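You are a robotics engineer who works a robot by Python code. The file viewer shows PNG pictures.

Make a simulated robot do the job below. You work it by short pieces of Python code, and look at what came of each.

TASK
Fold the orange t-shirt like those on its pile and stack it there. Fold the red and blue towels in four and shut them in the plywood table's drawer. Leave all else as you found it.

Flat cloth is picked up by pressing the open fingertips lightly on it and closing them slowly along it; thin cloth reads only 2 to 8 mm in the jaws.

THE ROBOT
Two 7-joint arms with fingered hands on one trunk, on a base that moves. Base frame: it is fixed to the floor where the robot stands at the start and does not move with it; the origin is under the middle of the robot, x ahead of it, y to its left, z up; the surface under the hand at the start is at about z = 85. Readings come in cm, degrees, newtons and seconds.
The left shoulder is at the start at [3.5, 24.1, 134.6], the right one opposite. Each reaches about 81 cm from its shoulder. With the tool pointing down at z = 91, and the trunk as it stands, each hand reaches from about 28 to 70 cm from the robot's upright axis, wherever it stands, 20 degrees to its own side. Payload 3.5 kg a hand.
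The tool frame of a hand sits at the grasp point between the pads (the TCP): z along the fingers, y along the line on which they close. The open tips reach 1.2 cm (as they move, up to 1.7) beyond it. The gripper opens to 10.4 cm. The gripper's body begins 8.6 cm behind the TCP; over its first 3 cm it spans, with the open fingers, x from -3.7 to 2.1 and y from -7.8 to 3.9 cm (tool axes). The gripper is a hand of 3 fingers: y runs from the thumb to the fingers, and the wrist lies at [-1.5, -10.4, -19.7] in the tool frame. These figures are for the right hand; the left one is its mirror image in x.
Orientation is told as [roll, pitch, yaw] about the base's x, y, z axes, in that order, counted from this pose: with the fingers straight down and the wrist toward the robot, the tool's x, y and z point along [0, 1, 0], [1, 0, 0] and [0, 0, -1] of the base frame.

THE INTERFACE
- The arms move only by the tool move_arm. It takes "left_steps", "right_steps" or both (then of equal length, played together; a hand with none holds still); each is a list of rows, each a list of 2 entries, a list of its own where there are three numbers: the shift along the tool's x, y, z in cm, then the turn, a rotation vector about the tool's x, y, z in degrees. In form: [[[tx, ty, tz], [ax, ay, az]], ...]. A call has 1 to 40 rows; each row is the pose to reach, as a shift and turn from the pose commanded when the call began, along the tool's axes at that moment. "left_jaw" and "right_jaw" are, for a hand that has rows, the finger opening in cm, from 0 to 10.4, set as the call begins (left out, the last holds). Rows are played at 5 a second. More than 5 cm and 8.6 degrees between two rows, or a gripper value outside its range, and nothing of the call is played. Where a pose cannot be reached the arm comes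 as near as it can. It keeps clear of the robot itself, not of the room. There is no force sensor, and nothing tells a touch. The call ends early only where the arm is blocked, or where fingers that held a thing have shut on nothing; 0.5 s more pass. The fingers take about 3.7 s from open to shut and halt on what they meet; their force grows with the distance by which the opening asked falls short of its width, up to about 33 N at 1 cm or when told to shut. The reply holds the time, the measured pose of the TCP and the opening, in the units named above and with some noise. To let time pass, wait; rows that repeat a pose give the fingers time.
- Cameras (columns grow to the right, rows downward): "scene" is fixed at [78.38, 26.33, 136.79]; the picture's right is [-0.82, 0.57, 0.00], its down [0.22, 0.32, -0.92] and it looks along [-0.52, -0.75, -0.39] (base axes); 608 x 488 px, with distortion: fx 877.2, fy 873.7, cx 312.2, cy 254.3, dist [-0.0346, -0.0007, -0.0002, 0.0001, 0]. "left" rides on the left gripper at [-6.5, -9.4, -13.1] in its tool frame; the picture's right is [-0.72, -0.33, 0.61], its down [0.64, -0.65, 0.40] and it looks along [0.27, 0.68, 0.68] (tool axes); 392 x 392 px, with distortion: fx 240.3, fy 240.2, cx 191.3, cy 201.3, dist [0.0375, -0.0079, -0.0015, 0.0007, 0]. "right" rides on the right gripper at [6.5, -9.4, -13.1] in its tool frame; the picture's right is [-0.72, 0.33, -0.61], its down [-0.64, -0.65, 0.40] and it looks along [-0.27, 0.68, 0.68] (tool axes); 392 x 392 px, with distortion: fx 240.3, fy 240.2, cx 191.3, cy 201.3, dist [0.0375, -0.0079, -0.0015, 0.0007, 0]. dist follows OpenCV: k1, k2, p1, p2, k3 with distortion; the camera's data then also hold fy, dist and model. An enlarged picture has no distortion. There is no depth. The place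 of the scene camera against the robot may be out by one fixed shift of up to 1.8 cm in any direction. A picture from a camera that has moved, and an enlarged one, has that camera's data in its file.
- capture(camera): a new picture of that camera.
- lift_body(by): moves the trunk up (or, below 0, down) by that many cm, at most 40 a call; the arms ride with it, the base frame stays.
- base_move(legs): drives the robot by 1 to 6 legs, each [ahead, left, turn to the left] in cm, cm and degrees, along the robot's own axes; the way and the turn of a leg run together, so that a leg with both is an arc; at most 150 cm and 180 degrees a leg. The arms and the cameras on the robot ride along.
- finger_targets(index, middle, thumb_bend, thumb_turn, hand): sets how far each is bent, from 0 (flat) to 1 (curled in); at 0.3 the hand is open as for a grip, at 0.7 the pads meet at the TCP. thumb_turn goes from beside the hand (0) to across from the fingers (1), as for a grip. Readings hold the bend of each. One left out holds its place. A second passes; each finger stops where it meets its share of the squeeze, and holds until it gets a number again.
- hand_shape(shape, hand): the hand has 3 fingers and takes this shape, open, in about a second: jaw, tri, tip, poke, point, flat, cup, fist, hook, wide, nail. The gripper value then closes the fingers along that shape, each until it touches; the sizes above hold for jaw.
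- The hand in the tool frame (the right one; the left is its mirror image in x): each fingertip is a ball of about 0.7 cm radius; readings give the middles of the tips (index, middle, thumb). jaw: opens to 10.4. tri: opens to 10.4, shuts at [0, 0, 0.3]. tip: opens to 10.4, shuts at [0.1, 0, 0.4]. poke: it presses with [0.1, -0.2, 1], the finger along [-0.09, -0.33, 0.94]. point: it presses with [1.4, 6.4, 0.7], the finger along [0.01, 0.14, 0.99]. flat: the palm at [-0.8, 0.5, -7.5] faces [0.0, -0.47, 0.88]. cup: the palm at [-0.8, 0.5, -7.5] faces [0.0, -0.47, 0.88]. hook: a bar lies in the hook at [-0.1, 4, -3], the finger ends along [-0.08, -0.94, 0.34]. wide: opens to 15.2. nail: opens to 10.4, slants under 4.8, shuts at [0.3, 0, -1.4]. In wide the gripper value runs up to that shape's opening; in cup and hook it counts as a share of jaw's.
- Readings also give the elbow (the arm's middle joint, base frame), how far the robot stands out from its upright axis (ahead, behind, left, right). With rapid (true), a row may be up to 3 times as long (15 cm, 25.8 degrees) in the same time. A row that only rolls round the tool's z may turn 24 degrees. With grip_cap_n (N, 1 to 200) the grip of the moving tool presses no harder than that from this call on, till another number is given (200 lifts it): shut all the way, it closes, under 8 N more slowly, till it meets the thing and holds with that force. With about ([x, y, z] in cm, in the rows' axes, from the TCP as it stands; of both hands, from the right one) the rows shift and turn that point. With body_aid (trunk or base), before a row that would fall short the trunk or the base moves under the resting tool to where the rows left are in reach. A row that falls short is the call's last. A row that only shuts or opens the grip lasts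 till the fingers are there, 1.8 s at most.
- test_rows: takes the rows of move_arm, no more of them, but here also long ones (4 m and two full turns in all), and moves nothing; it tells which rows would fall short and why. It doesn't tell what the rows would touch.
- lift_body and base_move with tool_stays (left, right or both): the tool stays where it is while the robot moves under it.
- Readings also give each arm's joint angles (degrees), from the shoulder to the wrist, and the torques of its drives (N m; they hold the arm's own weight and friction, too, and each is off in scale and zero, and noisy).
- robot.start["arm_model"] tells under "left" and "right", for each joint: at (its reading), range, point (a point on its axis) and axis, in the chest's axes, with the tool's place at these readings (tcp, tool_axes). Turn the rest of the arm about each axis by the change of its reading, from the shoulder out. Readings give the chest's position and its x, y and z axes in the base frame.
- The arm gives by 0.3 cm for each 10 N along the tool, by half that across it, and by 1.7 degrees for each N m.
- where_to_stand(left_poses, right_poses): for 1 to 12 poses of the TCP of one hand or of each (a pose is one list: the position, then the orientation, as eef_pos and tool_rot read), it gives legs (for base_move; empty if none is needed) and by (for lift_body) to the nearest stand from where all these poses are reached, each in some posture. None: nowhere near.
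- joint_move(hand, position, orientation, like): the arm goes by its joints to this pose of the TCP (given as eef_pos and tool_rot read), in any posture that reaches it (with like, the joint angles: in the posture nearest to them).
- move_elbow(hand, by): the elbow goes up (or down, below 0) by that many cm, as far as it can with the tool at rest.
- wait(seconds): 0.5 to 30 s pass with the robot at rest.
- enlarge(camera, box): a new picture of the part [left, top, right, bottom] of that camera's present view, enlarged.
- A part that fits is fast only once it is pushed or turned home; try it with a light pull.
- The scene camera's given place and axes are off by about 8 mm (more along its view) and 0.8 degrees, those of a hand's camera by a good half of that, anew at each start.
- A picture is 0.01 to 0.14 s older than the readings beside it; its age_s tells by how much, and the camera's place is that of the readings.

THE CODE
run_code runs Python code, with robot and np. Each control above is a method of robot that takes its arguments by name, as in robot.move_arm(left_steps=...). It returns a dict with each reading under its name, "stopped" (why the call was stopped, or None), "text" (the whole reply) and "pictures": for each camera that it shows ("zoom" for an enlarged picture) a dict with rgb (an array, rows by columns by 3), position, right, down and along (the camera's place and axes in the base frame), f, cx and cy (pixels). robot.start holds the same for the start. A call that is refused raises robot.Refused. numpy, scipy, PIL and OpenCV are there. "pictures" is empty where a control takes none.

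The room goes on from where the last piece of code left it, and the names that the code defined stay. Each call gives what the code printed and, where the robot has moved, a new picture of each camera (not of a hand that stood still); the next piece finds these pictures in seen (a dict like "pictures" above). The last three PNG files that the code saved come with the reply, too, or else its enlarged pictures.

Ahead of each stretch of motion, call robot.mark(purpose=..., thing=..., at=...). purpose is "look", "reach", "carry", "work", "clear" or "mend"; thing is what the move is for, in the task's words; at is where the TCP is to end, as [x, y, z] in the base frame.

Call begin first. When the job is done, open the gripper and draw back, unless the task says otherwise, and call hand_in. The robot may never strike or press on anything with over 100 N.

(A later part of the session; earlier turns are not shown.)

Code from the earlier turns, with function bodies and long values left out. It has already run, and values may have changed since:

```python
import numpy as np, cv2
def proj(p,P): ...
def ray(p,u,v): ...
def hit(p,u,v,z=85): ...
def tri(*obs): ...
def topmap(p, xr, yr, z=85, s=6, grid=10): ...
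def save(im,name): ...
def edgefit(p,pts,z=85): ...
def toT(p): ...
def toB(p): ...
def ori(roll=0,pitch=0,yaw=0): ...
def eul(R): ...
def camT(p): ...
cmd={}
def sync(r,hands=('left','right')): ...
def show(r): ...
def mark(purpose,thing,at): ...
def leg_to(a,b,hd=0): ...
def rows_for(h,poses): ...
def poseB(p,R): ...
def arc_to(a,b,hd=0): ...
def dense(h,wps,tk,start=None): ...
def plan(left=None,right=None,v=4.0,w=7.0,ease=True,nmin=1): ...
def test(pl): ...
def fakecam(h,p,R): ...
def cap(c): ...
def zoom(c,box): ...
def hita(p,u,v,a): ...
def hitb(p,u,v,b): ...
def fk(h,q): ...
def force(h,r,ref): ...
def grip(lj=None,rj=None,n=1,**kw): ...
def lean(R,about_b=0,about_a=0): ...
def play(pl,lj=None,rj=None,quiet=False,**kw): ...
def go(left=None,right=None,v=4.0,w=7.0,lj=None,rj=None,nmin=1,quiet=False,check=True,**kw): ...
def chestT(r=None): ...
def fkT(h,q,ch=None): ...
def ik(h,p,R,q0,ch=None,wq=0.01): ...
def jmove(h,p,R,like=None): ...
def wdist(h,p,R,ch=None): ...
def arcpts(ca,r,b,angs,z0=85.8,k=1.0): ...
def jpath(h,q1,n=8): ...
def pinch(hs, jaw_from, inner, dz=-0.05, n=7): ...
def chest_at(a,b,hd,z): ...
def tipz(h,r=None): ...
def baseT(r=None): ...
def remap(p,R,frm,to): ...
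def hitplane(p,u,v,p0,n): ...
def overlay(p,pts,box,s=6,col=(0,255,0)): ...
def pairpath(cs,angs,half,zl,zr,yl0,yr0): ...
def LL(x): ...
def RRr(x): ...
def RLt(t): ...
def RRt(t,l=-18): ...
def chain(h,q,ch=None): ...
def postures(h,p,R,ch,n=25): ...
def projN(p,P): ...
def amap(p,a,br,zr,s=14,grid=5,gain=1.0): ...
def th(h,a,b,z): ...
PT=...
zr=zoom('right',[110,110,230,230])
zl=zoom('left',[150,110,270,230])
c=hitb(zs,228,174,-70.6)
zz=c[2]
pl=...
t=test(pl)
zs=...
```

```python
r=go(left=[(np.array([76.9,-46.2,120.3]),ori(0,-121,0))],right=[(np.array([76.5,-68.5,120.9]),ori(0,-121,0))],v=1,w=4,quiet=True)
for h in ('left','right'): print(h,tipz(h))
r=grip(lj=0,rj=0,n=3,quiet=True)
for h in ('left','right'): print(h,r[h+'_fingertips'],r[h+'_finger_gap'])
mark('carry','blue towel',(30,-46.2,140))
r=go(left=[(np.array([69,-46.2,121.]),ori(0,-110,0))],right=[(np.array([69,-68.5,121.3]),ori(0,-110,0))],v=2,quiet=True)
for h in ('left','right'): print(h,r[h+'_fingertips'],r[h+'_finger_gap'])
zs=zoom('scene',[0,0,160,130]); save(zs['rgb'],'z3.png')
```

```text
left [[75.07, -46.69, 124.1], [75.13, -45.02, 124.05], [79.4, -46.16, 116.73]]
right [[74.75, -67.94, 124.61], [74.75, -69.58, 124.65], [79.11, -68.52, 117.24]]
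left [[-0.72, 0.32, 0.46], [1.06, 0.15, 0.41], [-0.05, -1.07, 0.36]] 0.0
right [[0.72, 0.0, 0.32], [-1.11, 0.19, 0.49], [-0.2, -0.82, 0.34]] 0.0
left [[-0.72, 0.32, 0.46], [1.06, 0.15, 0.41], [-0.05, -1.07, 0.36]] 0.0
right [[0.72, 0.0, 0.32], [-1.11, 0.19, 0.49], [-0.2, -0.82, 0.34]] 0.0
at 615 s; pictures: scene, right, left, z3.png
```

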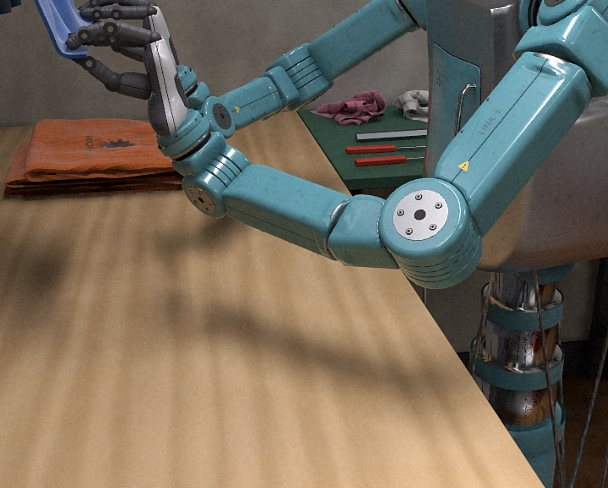

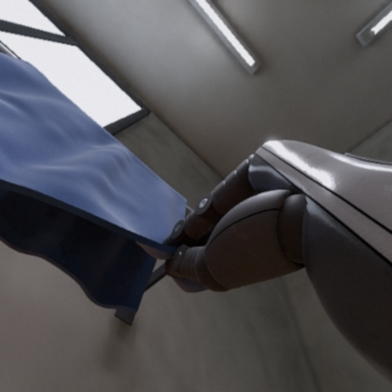

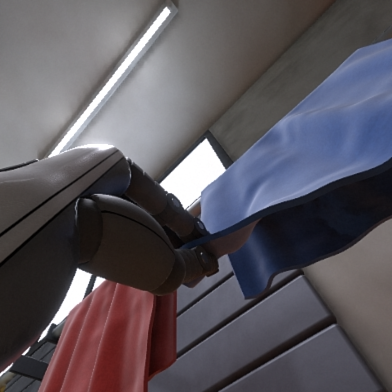

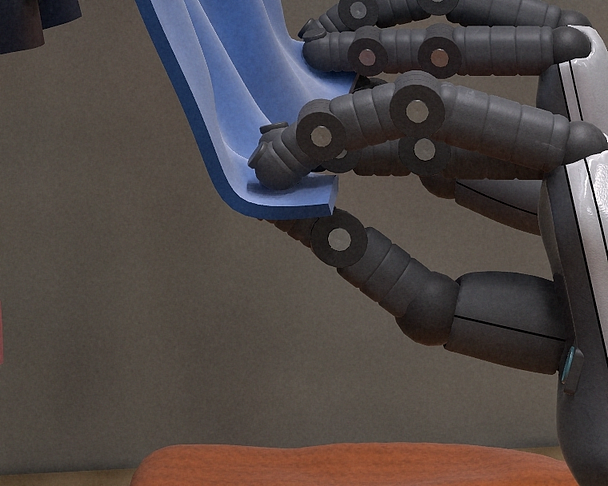

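```python
r=robot.base_move(legs=[[-13,0,0]]); sync(r)
r=go(left=[(np.array([52,-45.9,131.]),ori(0,-85,0)),(np.array([46,-45.7,140.]),ori(0,-55,-3))],right=[(np.array([52,-68.8,131.2]),ori(0,-85,0)),(np.array([46,-69.0,140.2]),ori(0,-55,3))],v=3,w=7)
for h in ('left','right'): print(h,r[h+'_fingertips'])
```

```text
left T [ 46.07 -45.71 139.95] rot [ -0.  -55.   -2.8] gap 0.0 elbow [ 30. -28. 120.] q [84.1, 16.2, -29.2, 126.2, 9.3, -104.5, 35.1]
right T [ 46.01 -68.95 140.17] rot [  0. -55.   3.] gap 0.0 elbow [ 30. -90. 122.] q [89.1, 16.0, -37.2, 123.4, 10.0, -104.3, 42.4]
t 620.0 base T [ -5.5 -58.3] -0.3 chest [ -1.6 -58.8 123.8] bow 5.9 travel [-33.2, 42.2] out [53.0, 24.0, 38.0, 38.0] stopped None
left [[-0.72, 0.32, 0.46], [1.06, 0.15, 0.41], [0.06, -0.96, 0.31]]
right [[0.72, 0.0, 0.32], [-1.07, 0.32, 0.53], [-0.27, -0.66, 0.34]]
at 620 s; pictures: scene, right, left
```

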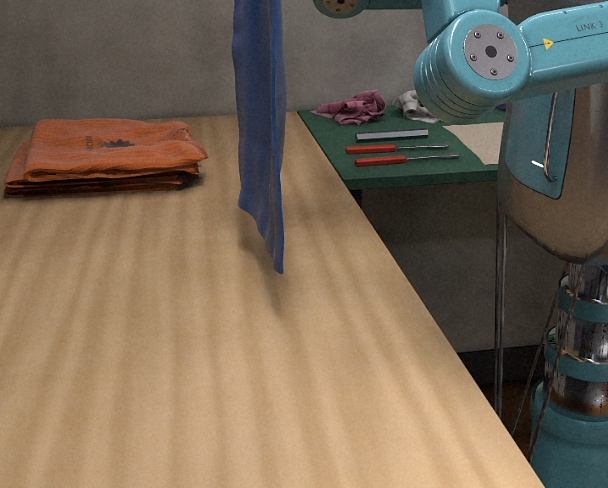

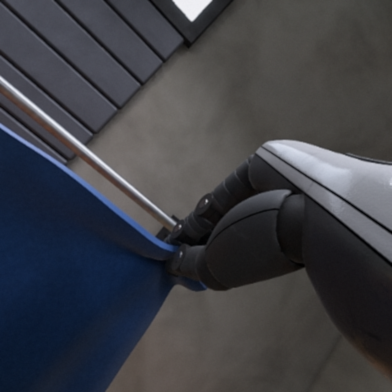

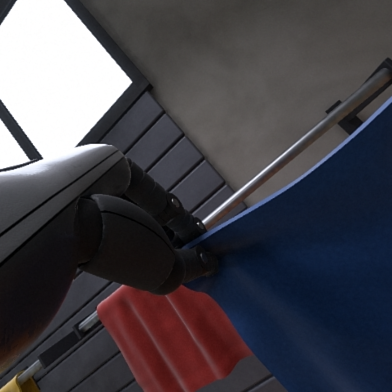

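```python
ps=cap('scene')
print('bottom left',np.round(hitb(ps,282,273,-42.5),1),'bottom right',np.round(hitb(ps,239,205,-70),1))
mark('work','blue towel',(49,-45.7,109))
r=robot.base_move(legs=[[-19,0,0]]); sync(r)
W=[(22,123,-35),(34,115,-25),(49,109,-15)]
r=go(left=[(np.array([a,-45.6,z]),ori(0,p,-3)) for a,z,p in W],right=[(np.array([a,-69.1,z]),ori(0,p,3)) for a,z,p in W],v=3.2)
zs=zoom('scene',[200,100,500,400]); save(zs['rgb'],'z3.png')
```

```text
bottom left [ 46.1 -42.5  91.5] bottom right [ 48.6 -70.   90.9]
left T [ 48.97 -45.56 108.94] rot [ -0.1 -15.   -2.9] gap 0.0 elbow [ 11. -29. 118.] q [81.4, 14.8, -54.9, 60.8, 32.2, -65.0, 35.5]
right T [ 48.99 -69.13 108.92] rot [  0.1 -15.1   3. ] gap 0.0 elbow [ 11. -87. 119.] q [85.2, 12.9, -62.9, 58.5, 35.2, -63.2, 40.9]
t 629.2 base T [-24.3 -58.6] 0.1 chest [-20.3 -58.7 123.7] bow 5.9 travel [-33.2, 42.2] out [76.0, 24.0, 37.0, 36.0] stopped None
at 630 s; pictures: scene, right, left, z3.png
```

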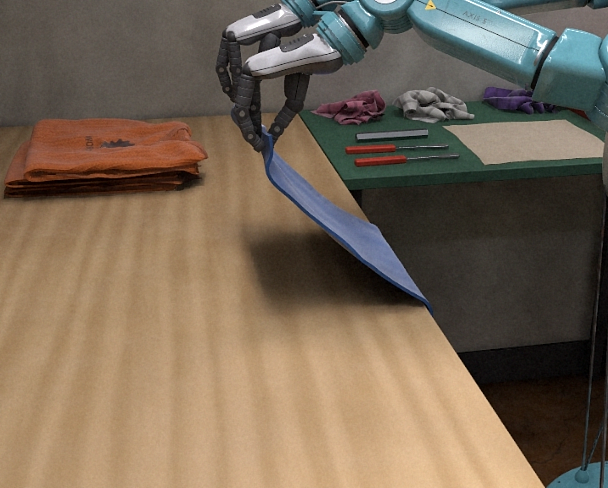

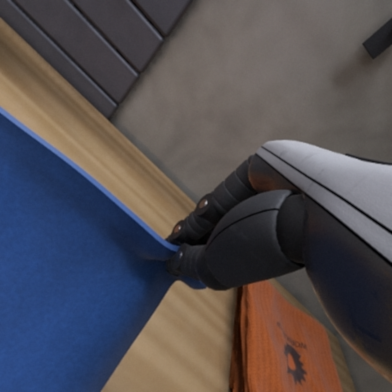

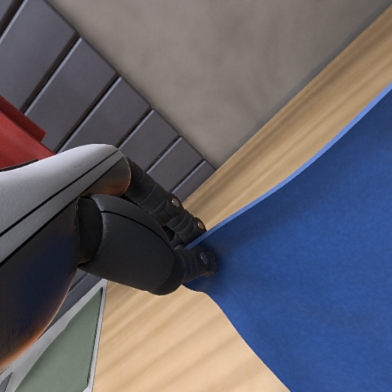

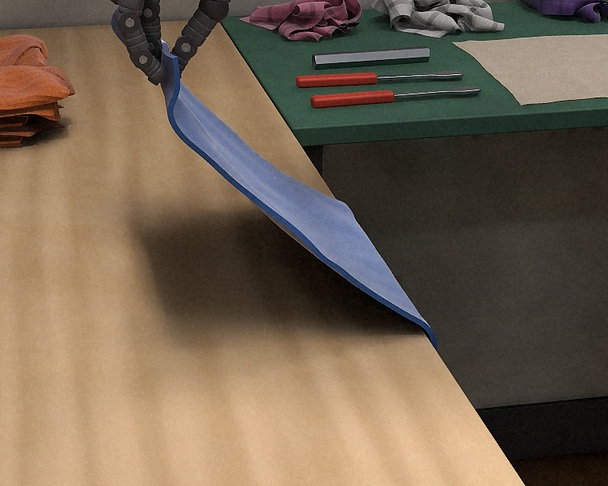

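```python
r=go(left=[(np.array([50,-45.6,104.]),ori(0,-12,-3))],right=[(np.array([50,-69.1,104.]),ori(0,-12,3))],v=2,quiet=True)
r=robot.base_move(legs=[[14,0,0]]); sync(r); show(r)
zs=zoom('scene',[140,100,480,380]); save(zs['rgb'],'z3.png')
zs=zoom('scene',[340,200,460,340]); save(zs['rgb'],'z2.png')
```

```text
left T [ 63.85 -45.28 103.84] rot [ -0.2 -11.8  -2.7] gap 0.0 elbow [ 25. -31. 117.] q [79.5, 10.9, -55.1, 50.6, 32.7, -59.4, 32.2]
right T [ 63.95 -68.78 103.86] rot [ -0.1 -12.    3.4] gap 0.0 elbow [ 25. -85. 118.] q [82.8, 8.7, -62.9, 48.1, 35.9, -57.6, 37.1]
t 635.9 base T [-10.1 -59. ] 0.3 chest [ -6.4 -58.7 123.7] bow 6.0 travel [-33.1, 42.3] out [78.0, 24.0, 35.0, 34.0] stopped None
at 637 s; pictures: scene, right, left, z3.png, z2.png
```

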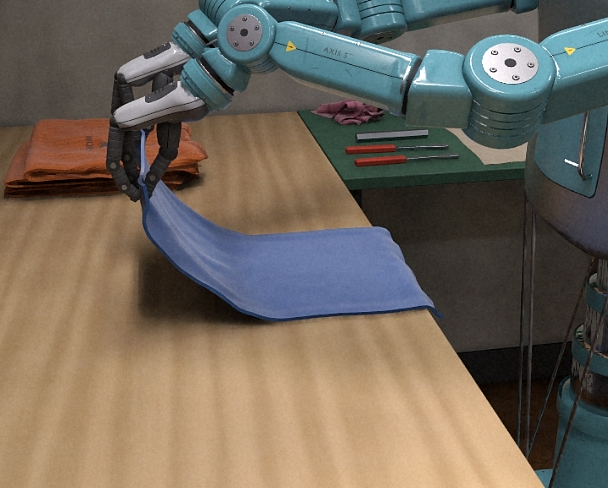

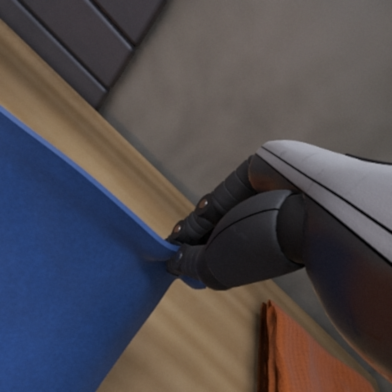

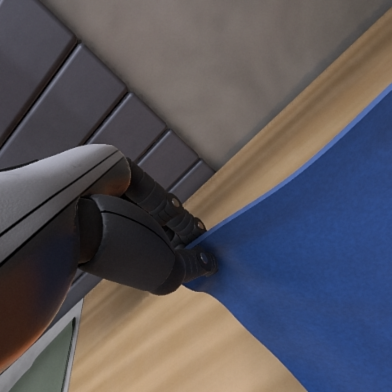

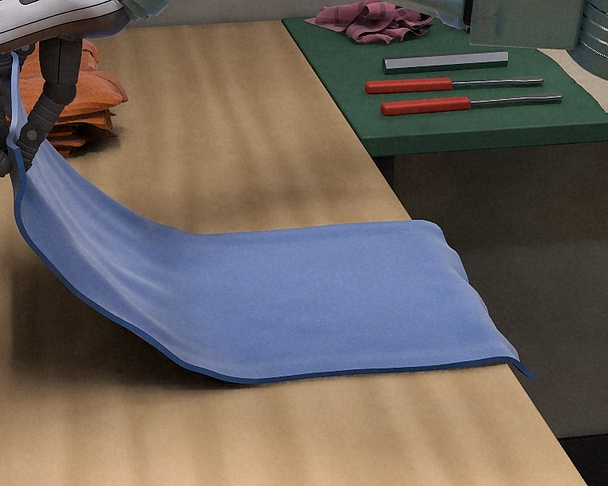

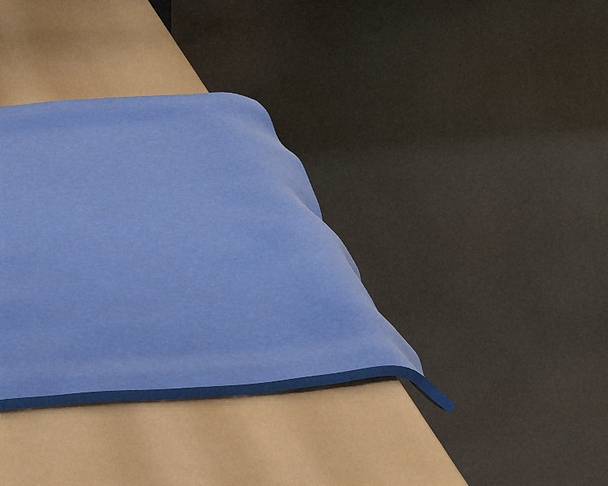

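```python
z1=zoom('scene',[140,100,480,380])
save(topmap(z1,(18,62),(-80,-35),z=85.4,s=13,grid=5),'ts.png')
z2=zoom('scene',[340,200,460,340])
c=hit(z2,400,368,85.4); print('left edge at table edge',np.round(c,1),'left end',np.round(hitb(z2,453,405,c[1]),1))
print('right edge at table edge',np.round(hit(z2,208,93,85.4),1))
zl=zoom('left',[140,210,260,330]); save(zl['rgb'],'z1.png')
zr=zoom('right',[130,210,250,330]); save(zr['rgb'],'z2.png')
for h in ('left','right'):
    P=np.array(tipz(h)); ps=cap('scene'); print(h,P)
```

```text
left edge at table edge [ 27.  -42.   85.4] left end [ 24.8 -42.   83.6]
right edge at table edge [ 27.2 -71.   85.4]
left [[ 64.22 -46.02 103.46]
 [ 64.13 -44.23 103.47]
 [ 62.98 -45.18 103.34]]
right [[ 63.97 -68.06 103.55]
 [ 64.45 -69.89 103.33]
 [ 63.42 -69.16 103.47]]
at 637 s; pictures: ts.png, z1.png, z2.png
```

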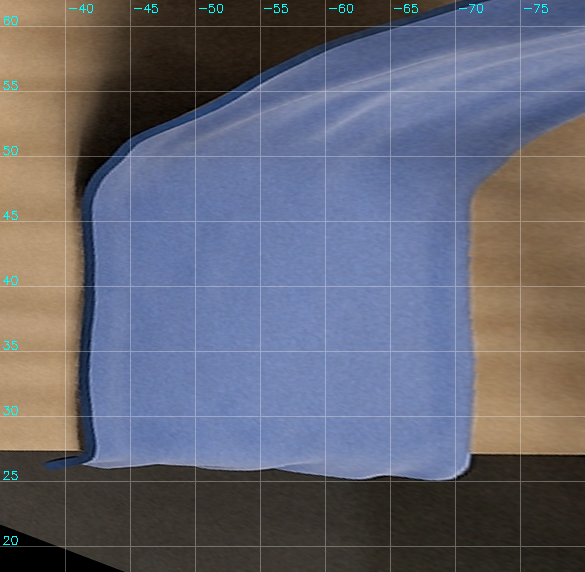

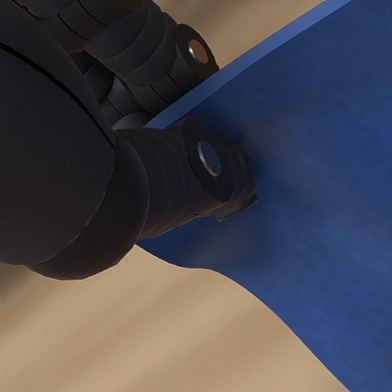

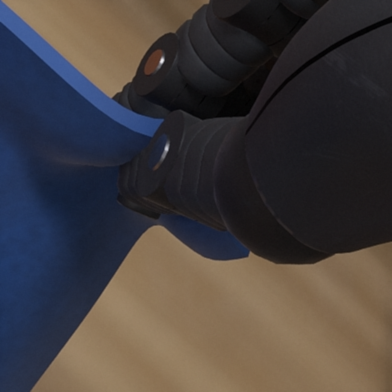

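```python
mark('work','blue towel',(26.4,-45.5,87.5))
r=go(left=[(np.array([60,-45.5,109.]),ori(0,-28,-3))],right=[(np.array([60,-69.0,109.]),ori(0,-28,3))],v=2.5,quiet=True)
r=robot.base_move(legs=[[-12,0,0]]); sync(r)
Lw=[(np.array([38,-45.5,100.]),ori(0,-42,-6)),(np.array([29.5,-45.5,91.]),ori(0,-50,-8)),(np.array([26.5,-45.5,87.6]),ori(0,-52,-8))]
Rw=[(np.array([37.5,-69.0,100.]),ori(0,-42,6)),(np.array([28.7,-69.0,91.]),ori(0,-50,8)),(np.array([25.6,-69.0,87.6]),ori(0,-52,8))]
r=go(left=Lw,right=Rw,v=2.6)
z1=zoom('scene',[220,170,480,350]); save(z1['rgb'],'z3.png')
save(topmap(z1,(18,62),(-80,-35),z=85.7,s=13,grid=5),'ts.png')
```

```text
left T [ 26.49 -45.53  87.6 ] rot [ -0.4 -51.7  -7.8] gap 0.0 elbow [-10. -19.  98.] q [16.3, 36.6, -59.6, 107.6, -68.8, -50.3, 101.0]
right T [ 25.61 -68.96  87.56] rot [ -0.3 -51.9   8.2] gap 0.0 elbow [ -6. -98. 100.] q [28.5, 36.4, -77.6, 107.4, -64.5, -64.3, 102.8]
t 643.4 base T [-21.6 -58.8] 0.2 chest [-18.3 -58.7 123.7] bow 5.9 travel [-33.1, 42.3] out [50.0, 24.0, 47.0, 46.0] stopped None
at 644 s; pictures: scene, right, left, z3.png, ts.png
```

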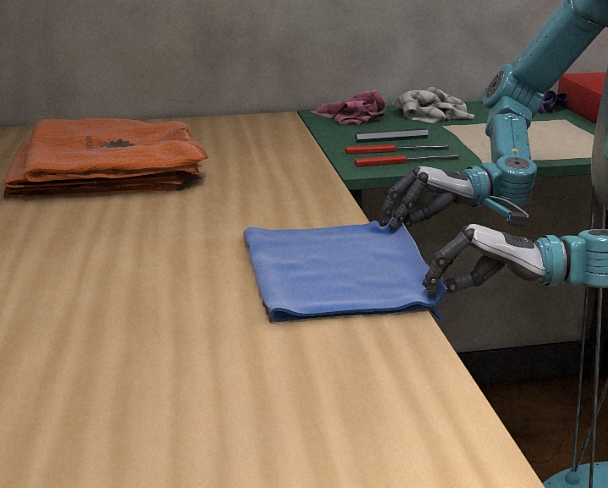

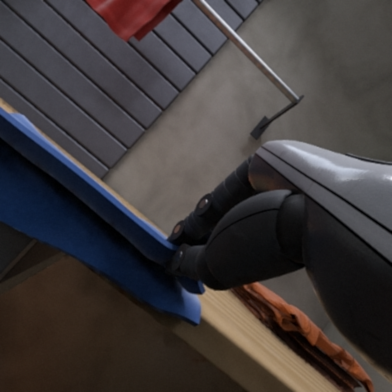

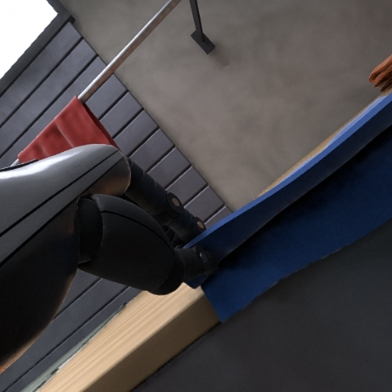

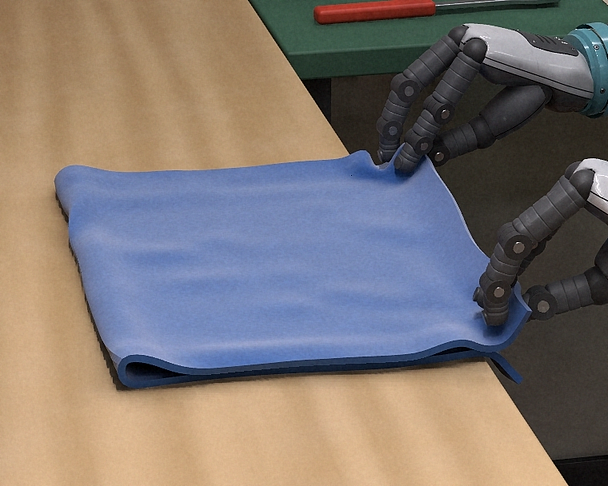

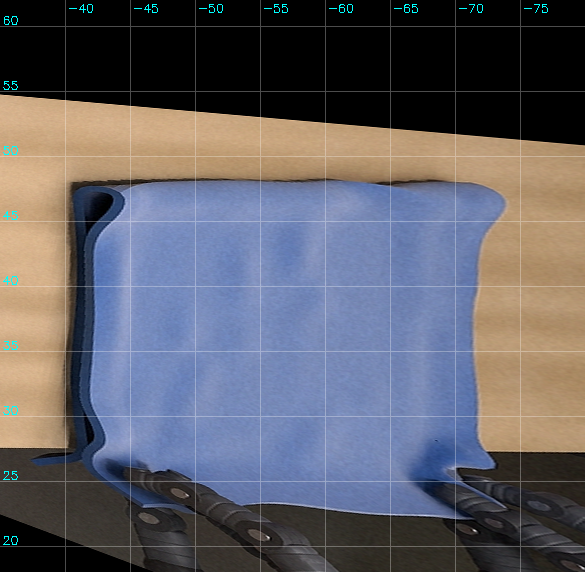

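```python
mark('clear','blue towel',(20,-45.5,87))
r=grip(lj=4,rj=4,n=2,quiet=True)
r=go(left=[(np.array([21.5,-45.5,86.6]),None),(np.array([19,-52,94.]),ori(0,-35,-10)),(np.array([14,-70,99.]),ori(0,-3,-55))],
     right=[(np.array([20.7,-69,86.6]),None),(np.array([20,-73,94.]),ori(0,-35,15)),(np.array([25,-80,99.]),ori(0,-3,60))],v=3.2,w=8,quiet=True)
mark('reach','blue towel',(29.5,-70.3,86.4))
r=robot.base_move(legs=[arc_to(0,-52,0)]); sync(r); show(r)
save(topmap(cap('left'),(18,55),(-80,-38),z=85.7,s=13,grid=5),'tl.png')
save(topmap(cap('right'),(18,55),(-80,-38),z=85.7,s=13,grid=5),'tr.png')
z1=zoom('scene',[220,170,480,350]); save(z1['rgb'],'z3.png')
```

```text
left T [ 35.52 -63.48  98.95] rot [ -0.2  -3.1 -55.2] gap 4.0 elbow [ 27. -30. 103.] q [49.5, 0.9, -60.5, 115.4, 29.8, -91.9, 25.2]
right T [ 46.43 -73.56  98.99] rot [ 0.  -3.1 59.7] gap 4.12 elbow [  20. -102.  120.] q [83.1, 64.3, -84.4, 109.9, 95.0, -47.7, -19.3]
t 650.8 base T [ -0.6 -52.2] -0.3 chest [  3.2 -52.  123.7] bow 6.0 travel [-33.1, 42.3] out [52.0, 24.0, 30.0, 57.0] stopped None
at 651 s; pictures: scene, right, left, tl.png, tr.png, z3.png
```

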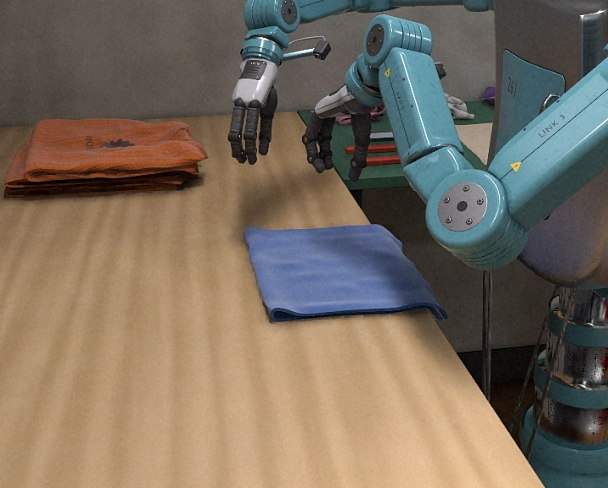

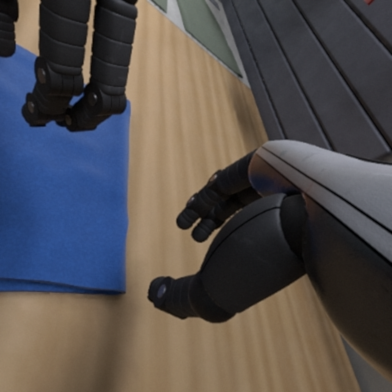

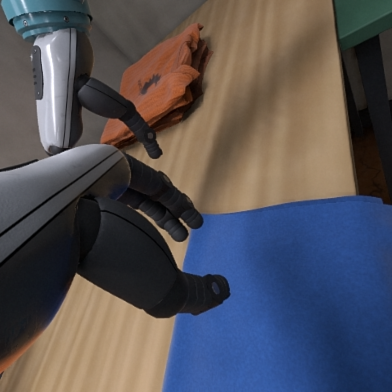

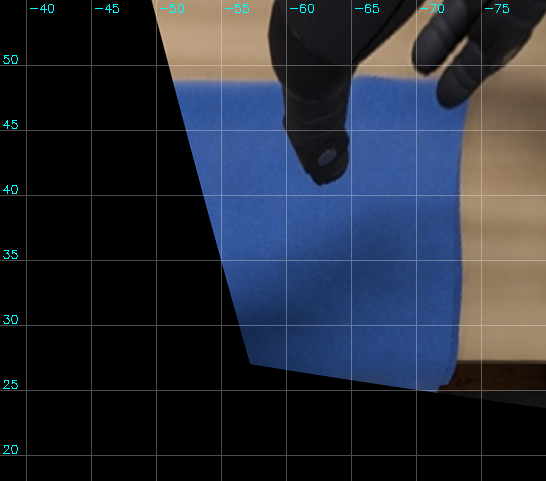

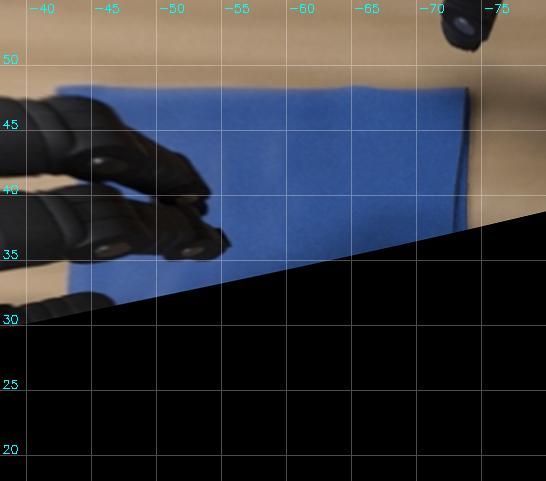

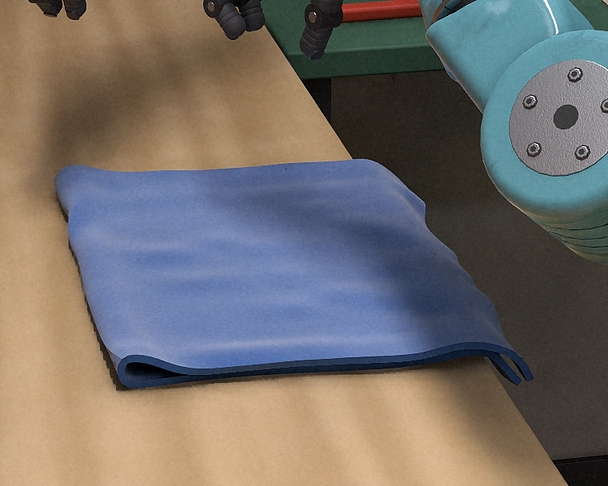

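```python
r0=go(left=[(np.array([29.8,-72.2,89.5]),ori(0,6,-88))],right=[(np.array([46,-72.3,89.5]),ori(0,-6,88))],lj=3.6,rj=3.6,v=3,w=8,quiet=True)
r=go(left=[(np.array([29.8,-72.2,86.3]),None)],right=[(np.array([46,-72.3,86.3]),None)],v=1.2,quiet=True)
for h in ('left','right'): print(h, force(h,r,r0)[0], tipz(h))
r=pinch(['left','right'],2.0,{'left':-1,'right':1},dz=-0.1,n=9)
pL=cmd['left'][0]; pR=cmd['right'][0]
mark('work','blue towel',(29.8,-45,88.5))
r=go(left=[(pL+[0,1,2.5],None),(pL+[0,4.5,7],ori(0,0,-88))],right=[(pR+[0,1,2.5],None),(pR+[0,4.5,7],ori(0,0,88))],v=2,quiet=True)
for h in ('left','right'): print(h, r[h+'_fingertips'],r[h+'_finger_gap'])
zl=zoom('left',[100,170,320,390]); save(zl['rgb'],'z1.png')
zr=zoom('right',[72,170,292,390]); save(zr['rgb'],'z2.png')
z1=zoom('scene',[220,150,480,330]); save(z1['rgb'],'z3.png')
```

```text
left [1.  1.5 3.9] [[29.31, -74.71, 85.73], [30.94, -74.59, 85.81], [29.63, -69.62, 86.45]]
right [ 0.1 -0.   3.1] [[45.52, -69.71, 86.28], [47.21, -69.8, 86.29], [45.78, -74.76, 85.84]]
left T [ 29.79 -71.22  86.46] rot [  0.   6. -88.] gap 0.0 elbow [ 30. -35. 108.] q [64.4, -7.7, -90.8, 85.9, 55.4, -60.4, 6.4]
right T [ 46.03 -71.1   86.65] rot [-0.1 -6.4 88.1] gap 0.0 elbow [ 24. -97. 113.] q [66.6, 50.0, -81.6, 85.6, 114.7, -52.7, -71.5]
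t 655.9 base T [ -0.6 -52.2] -0.3 chest [  3.1 -52.  123.7] bow 5.9 travel [-33.1, 42.3] out [52.0, 24.0, 30.0, 52.0] stopped None
left [[-0.63, 0.11, 0.46], [1.1, -0.12, 0.28], [-0.1, -1.03, 0.34]] 0.0
right [[0.69, 0.62, 0.5], [-1.13, 0.39, 0.3], [0.11, -1.01, 0.47]] 0.0
at 659 s; pictures: scene, right, left, z1.png, z2.png, z3.png
```

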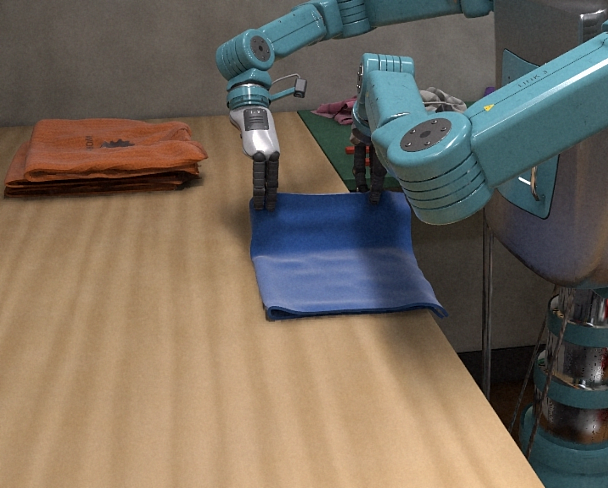

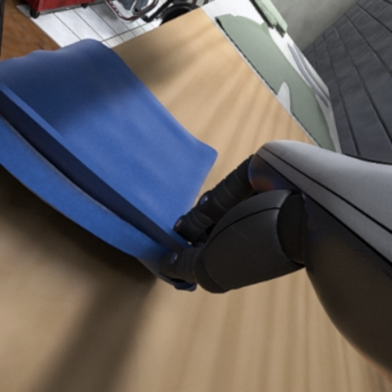

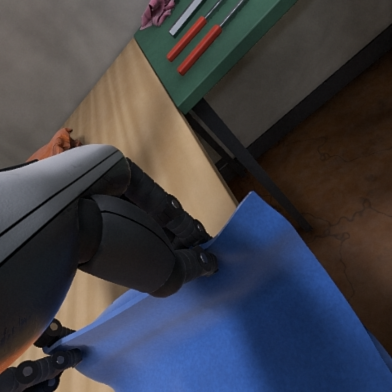

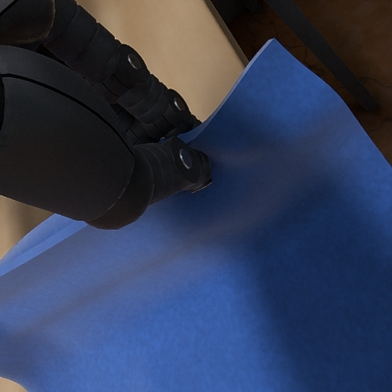

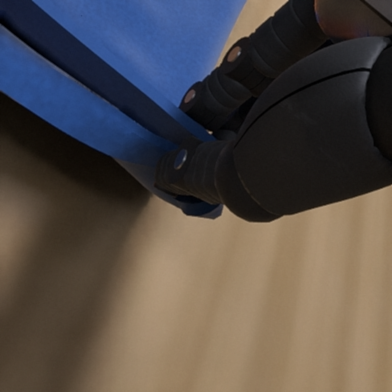

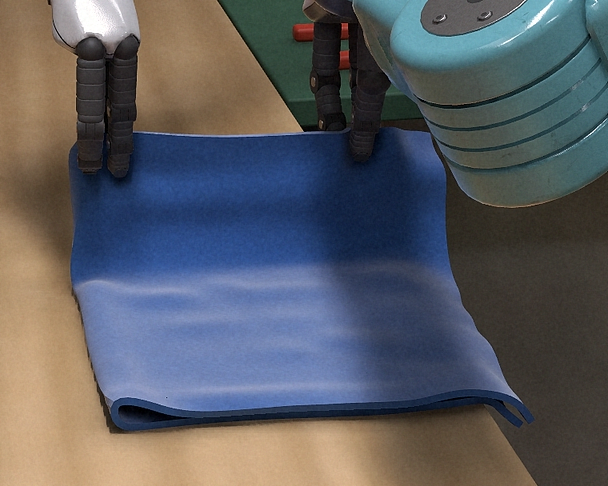

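```python
zr=zoom('right',[0,40,220,300]); save(zr['rgb'],'z2.png')
zl=zoom('left',[170,160,330,320]); save(zl['rgb'],'z1.png')
z1=zoom('scene',[340,160,460,260]); save(z1['rgb'],'z3.png')
pr_=cap('right'); print(np.round(pr_['position'],1))
for uv in [(0,85),(0,168),(60,208),(120,250)]:
    print(uv,[np.round(hitb(pr_,*uv,b),1) for b in (-67.5,-70,-72)])
```

```text
[ 39.1 -75.9 106.4]
(0, 85) [array([ 32.9, -67.5,  95.7]), array([ 34.7, -70. ,  98.9]), array([ 36.2, -72. , 101.4])]
(0, 168) [array([ 33.4, -67.5,  89. ]), array([ 35.1, -70. ,  94.2]), array([ 36.5, -72. ,  98.3])]
(60, 208) [array([ 37.7, -67.5,  89. ]), array([ 38.1, -70. ,  94.2]), array([ 38.4, -72. ,  98.3])]
(120, 250) [array([ 42.9, -67.5,  88.8]), array([ 41.8, -70. ,  94.1]), array([ 40.9, -72. ,  98.2])]
at 659 s; pictures: z2.png, z1.png, z3.png
```

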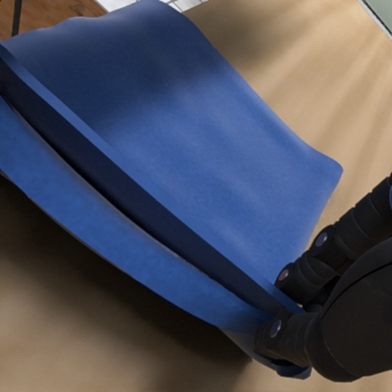

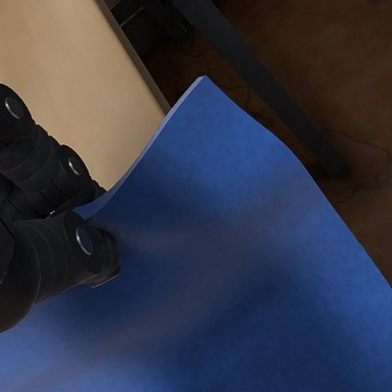

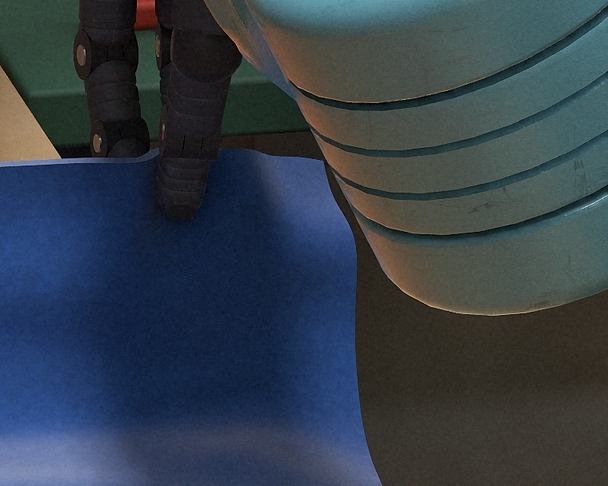

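```python
mark('mend','blue towel',(29.8,-68.5,91))
r=go(left=[(cmd['left'][0]+[0,-1.5,0],ori(0,8,-88))],lj=7,v=0.3,quiet=True)
r=robot.wait(seconds=0.8); 
zl=zoom('left',[100,150,330,380]); save(zl['rgb'],'z1.png')
zr=zoom('right',[0,40,220,300]); save(zr['rgb'],'z2.png')
z1=zoom('scene',[220,150,480,330]); save(z1['rgb'],'z3.png')
print(tipz('left',r))
```

```text
[[29.12, -72.4, 92.32], [30.74, -72.36, 92.29], [29.5, -63.94, 93.58]]
at 661 s; pictures: scene, left, z1.png, z2.png, z3.png
```

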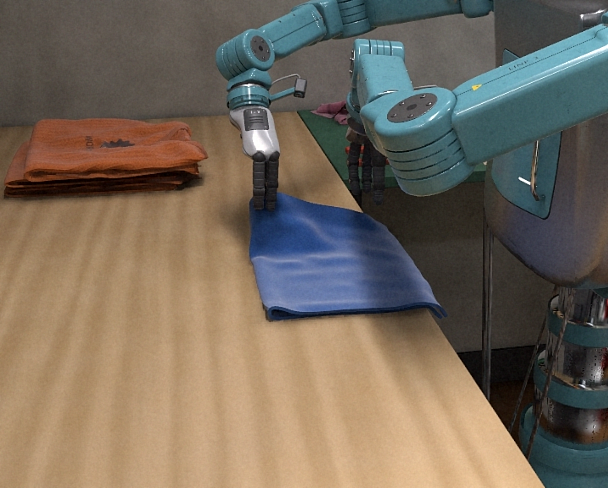

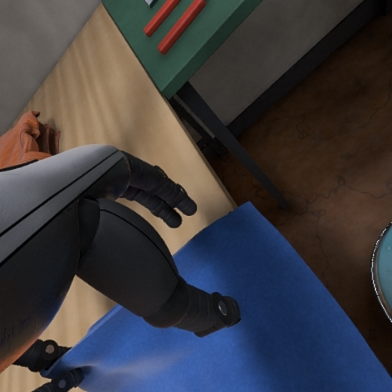

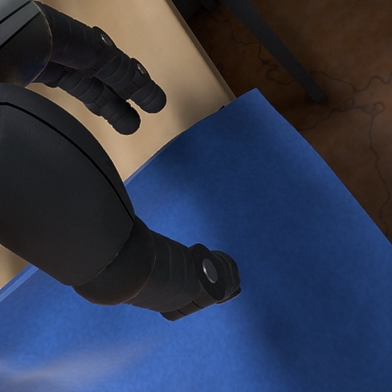

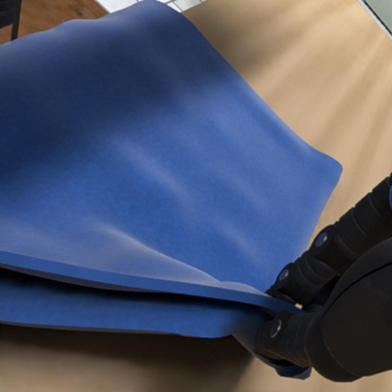

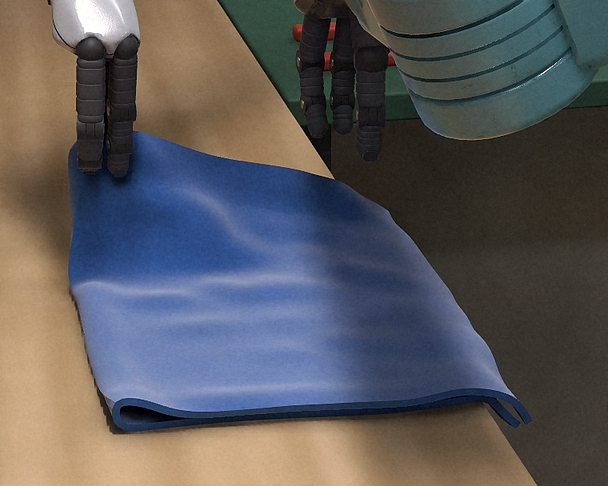

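```python
pr_=cap('right'); pl_=cap('left'); ps=cap('scene')
zl=zoom('left',[100,150,330,380]); zr=zoom('right',[0,40,220,300]); z1=zoom('scene',[220,150,480,330])
print(np.round(pl_['position'],1))
# top edge in L camera and in scene camera: intersect ray surfaces per a
def curve(p,uvs): 
    o=np.array(p['position']); return o,[ (hit(p,u,v,80)-o) for u,v in uvs]
oL,dL=curve(zl,[(255,88),(225,106),(180,135),(125,180),(38,262),(0,297)])
oS,dS=curve(z1,[(390,212),(345,185),(320,174),(280,168),(220,157),(180,143),(140,131)])
offS=np.array([0,-1.5,0])
for d in dL:
    best=None
    for t in np.linspace(0.3,1,300):
        P=oL+d*t; u,v=projN(z1,(P-offS)[None]); 
        pts=np.array([(390,212),(345,185),(320,174),(280,168),(220,157),(180,143),(140,131)],float)
        e=abs(v[0]-np.interp(u[0],pts[::-1,0],pts[::-1,1]))
        if best is None or e<best[0]: best=(e,P)
    print(np.round(best[1],1),round(best[0],1))
for pch,yw in ((30,-80),(35,-65),(40,-88)):
    print(pch,yw,test(plan([(np.array([33,-73.5,88.]),ori(0,pch,yw)),(np.array([29,-70,88.]),ori(0,pch,yw))],None,v=2)).split('\n')[0][:120])
```

```text
[ 22.9 -61.1 107.6]
[ 25.6 -72.7  85.8] 0.2
[ 27.4 -72.3  87.1] 0.1
[ 30.  -71.7  88.7] 0.3
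[ 33.7 -71.   89.7] 0.1
[ 38.9 -69.1  92. ] 0.5
[ 40.9 -68.3  93. ] 0.5
30 -80 left hand would fall short: row 5, 6, 7, 8 (row 5: joint 2 at its end (1 is at the shoulder); short by 1.0 cm and 5.0 de
35 -65 left hand would fall short: row 5, 6, 7, 8, 9, 10 (row 5: joint 2 at its end (1 is at the shoulder); short by 0.9 cm and
40 -88 left hand would fall short: row 4, 5, 6, 7, 8, 9, 10 (row 4: joint 2 at its end (1 is at the shoulder); short by 0.4 cm
at 661 s; pictures: scene, 980_zoom.png, 981_zoom.png, 982_zoom.png
```

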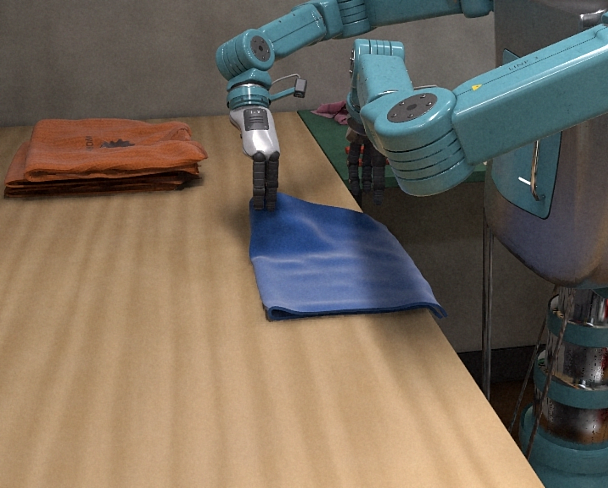

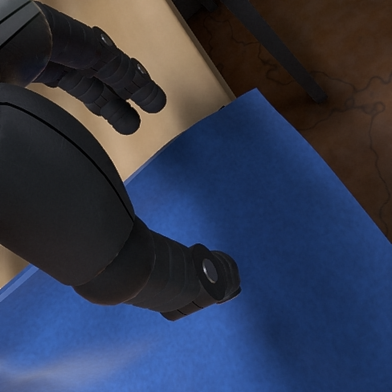

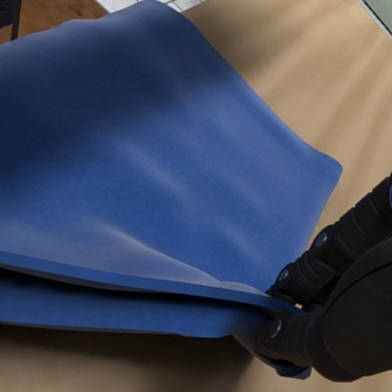

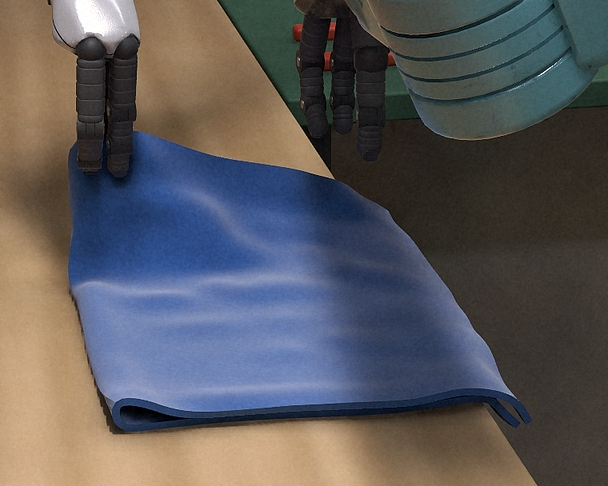

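```python
r0=go(left=[(np.array([31,-71.8,90.]),ori(0,11,-86)),(np.array([31,-71.4,86.85]),ori(0,12,-86))],lj=5,v=1.5,quiet=True)
print(tipz('left'))
zl=zoom('left',[100,150,330,380]); save(zl['rgb'],'z0.png')
r=pinch(['left'],2.4,{'left':-1},dz=-0.3,n=10)
pL=cmd['left'][0]
r=go(left=[(pL+[0,0.5,2.5],None),(np.array([31,-66.3,93.3]),ori(0,2,-88))],v=2,quiet=True)
print(r['left_fingertips'],r['left_finger_gap'])
zl=zoom('left',[100,150,330,380]); save(zl['rgb'],'z1.png')
zr=zoom('right',[0,40,220,300]); save(zr['rgb'],'z2.png')
```

```text
[[30.45, -74.64, 85.79], [32.12, -74.32, 85.79], [30.58, -68.18, 87.27]]
left T [ 30.75 -70.28  86.65] rot [ -0.1  12.1 -86. ] gap 0.0 elbow [ 31. -36. 109.] q [67.1, -10.2, -91.3, 82.3, 58.3, -65.4, 7.6]
right T [ 45.96 -66.8   93.23] rot [-0.  -0.1 87.9] gap 0.0 elbow [ 27. -96. 117.] q [78.9, 47.0, -86.1, 95.5, 105.2, -55.4, -49.4]
t 665.6 base T [ -0.6 -52.2] -0.3 chest [  3.2 -52.  123.8] bow 5.9 travel [-33.1, 42.3] out [53.0, 24.0, 30.0, 51.0] stopped None
[[-0.65, 0.3, 0.42], [1.09, 0.2, 0.41], [-0.1, -1.42, 0.33]] 0.0
at 668 s; pictures: scene, left, z0.png, z1.png, z2.png
```

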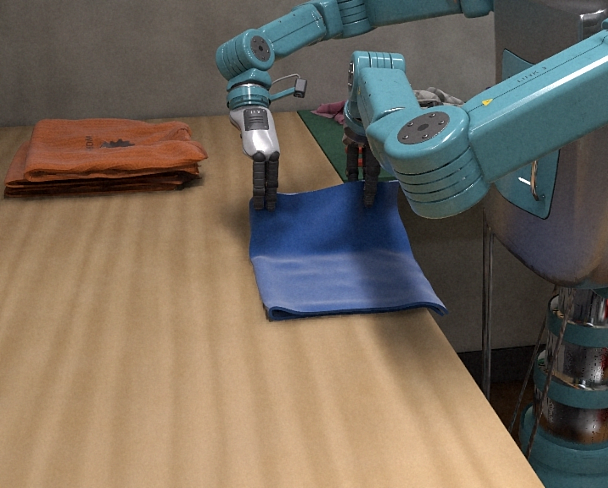

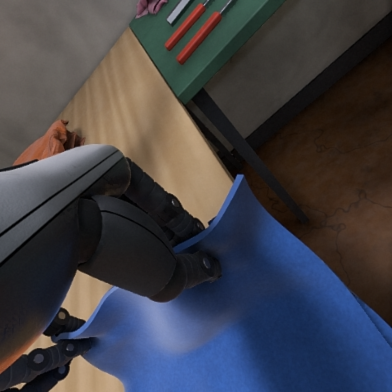

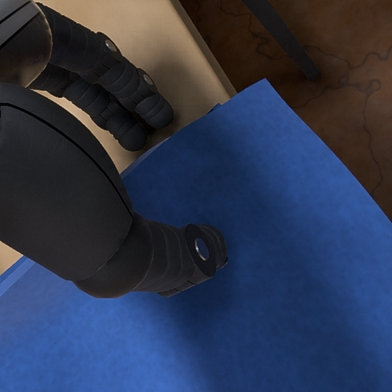

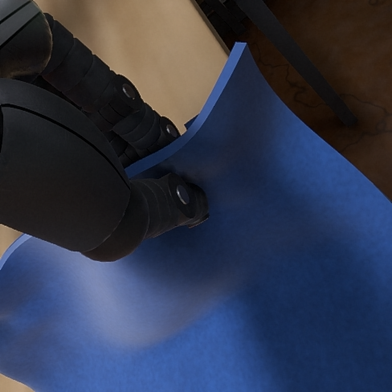

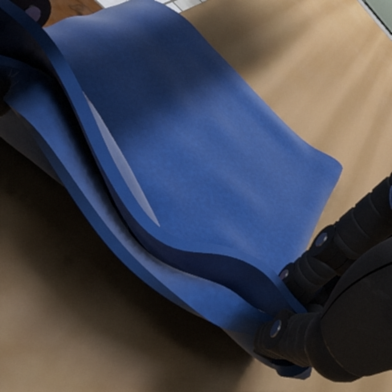

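```python
mark('work','blue towel',(30,-46,88.3))
Lw=[(np.array([30.2,-59,98.3]),ori(0,-15,-88)),(np.array([30,-51.5,94.]),ori(0,-32,-88)),(np.array([30,-46.2,88.4]),ori(0,-42,-88))]
Rw=[(np.array([46,-59,98.5]),ori(0,15,88)),(np.array([46,-51.3,94.2]),ori(0,28,88)),(np.array([46,-45.6,88.5]),ori(0,36,88))]
r=go(left=Lw,right=Rw,v=2.2,w=6)
z1=zoom('scene',[220,170,480,350]); save(z1['rgb'],'z3.png')
save(topmap(z1,(18,62),(-80,-35),z=86.2,s=13,grid=5),'ts.png')
```

```text
left T [ 29.88 -46.26  88.43] rot [ -0.1 -42.  -87.9] gap 0.0 elbow [ 13.  -5. 105.] q [23.6, 52.8, -57.9, 111.4, 133.2, -34.9, -98.2]
right T [ 45.87 -45.62  88.5 ] rot [ 0.  36.2 87.9] gap 0.0 elbow [ 33. -66. 116.] q [80.6, -15.1, -93.6, 46.5, 79.2, -79.5, -25.1]
t 670.8 base T [ -0.6 -52.2] -0.3 chest [  3.2 -52.  123.8] bow 5.9 travel [-33.1, 42.3] out [53.0, 24.0, 54.0, 30.0] stopped None
at 671 s; pictures: scene, right, left, z3.png, ts.png
```

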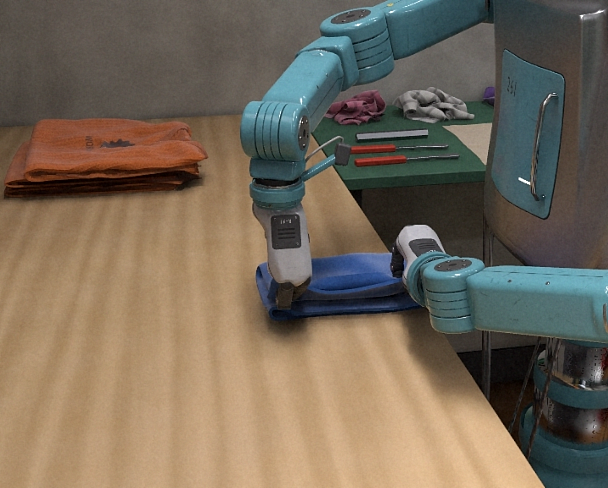

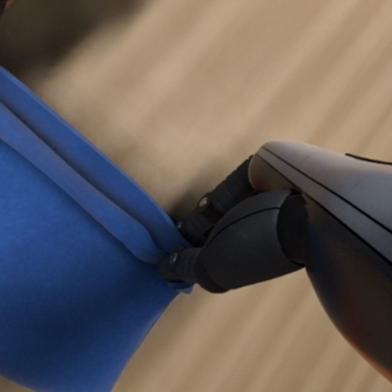

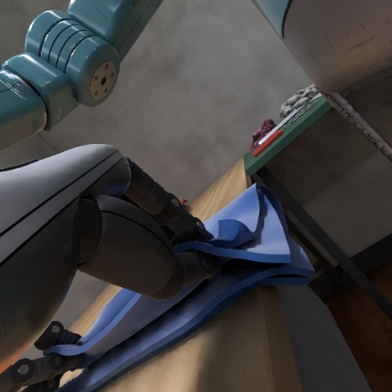

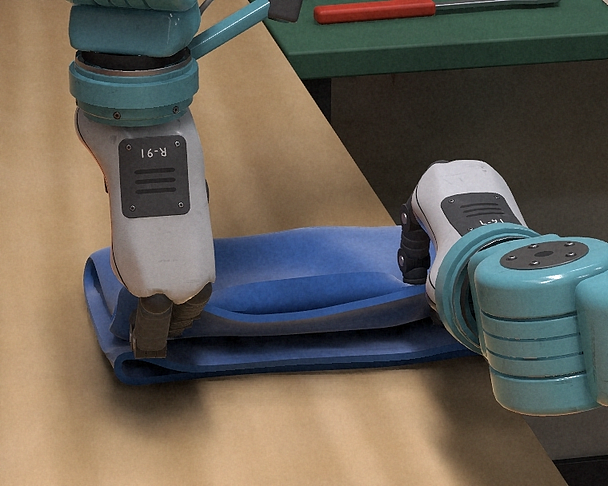

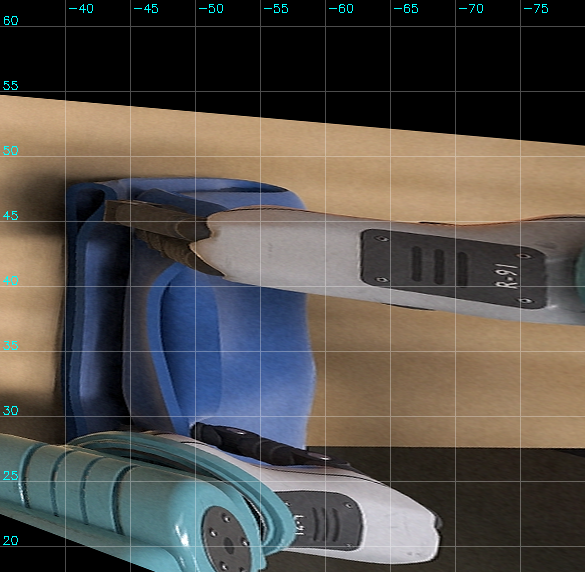

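```python
r=go(left=[(np.array([30,-45.3,88.1]),None)],right=[(np.array([46,-44.9,88.2]),None)],v=0.8,quiet=True)
mark('clear','blue towel',(32,-36,98))
r=grip(lj=2.6,rj=2.6,n=2,quiet=True)
r=go(left=[(np.array([30,-41,88.3]),None),(np.array([32,-37,95.]),ori(0,-25,-70)),(np.array([38,-36,103.]),ori(0,-8,-45))],
     right=[(np.array([46,-40.7,88.4]),ori(0,30,88)),(np.array([47,-42,95.]),ori(0,15,70)),(np.array([45,-62,103.]),ori(0,0,35))],v=3,w=8,quiet=True)
z1=zoom('scene',[240,220,470,350]); save(z1['rgb'],'z3.png')
save(topmap(cap('left'),(18,55),(-70,-35),z=86.5,s=14,grid=5),'tl.png')
```

```text
at 677 s; pictures: scene, right, left, z3.png, tl.png
```

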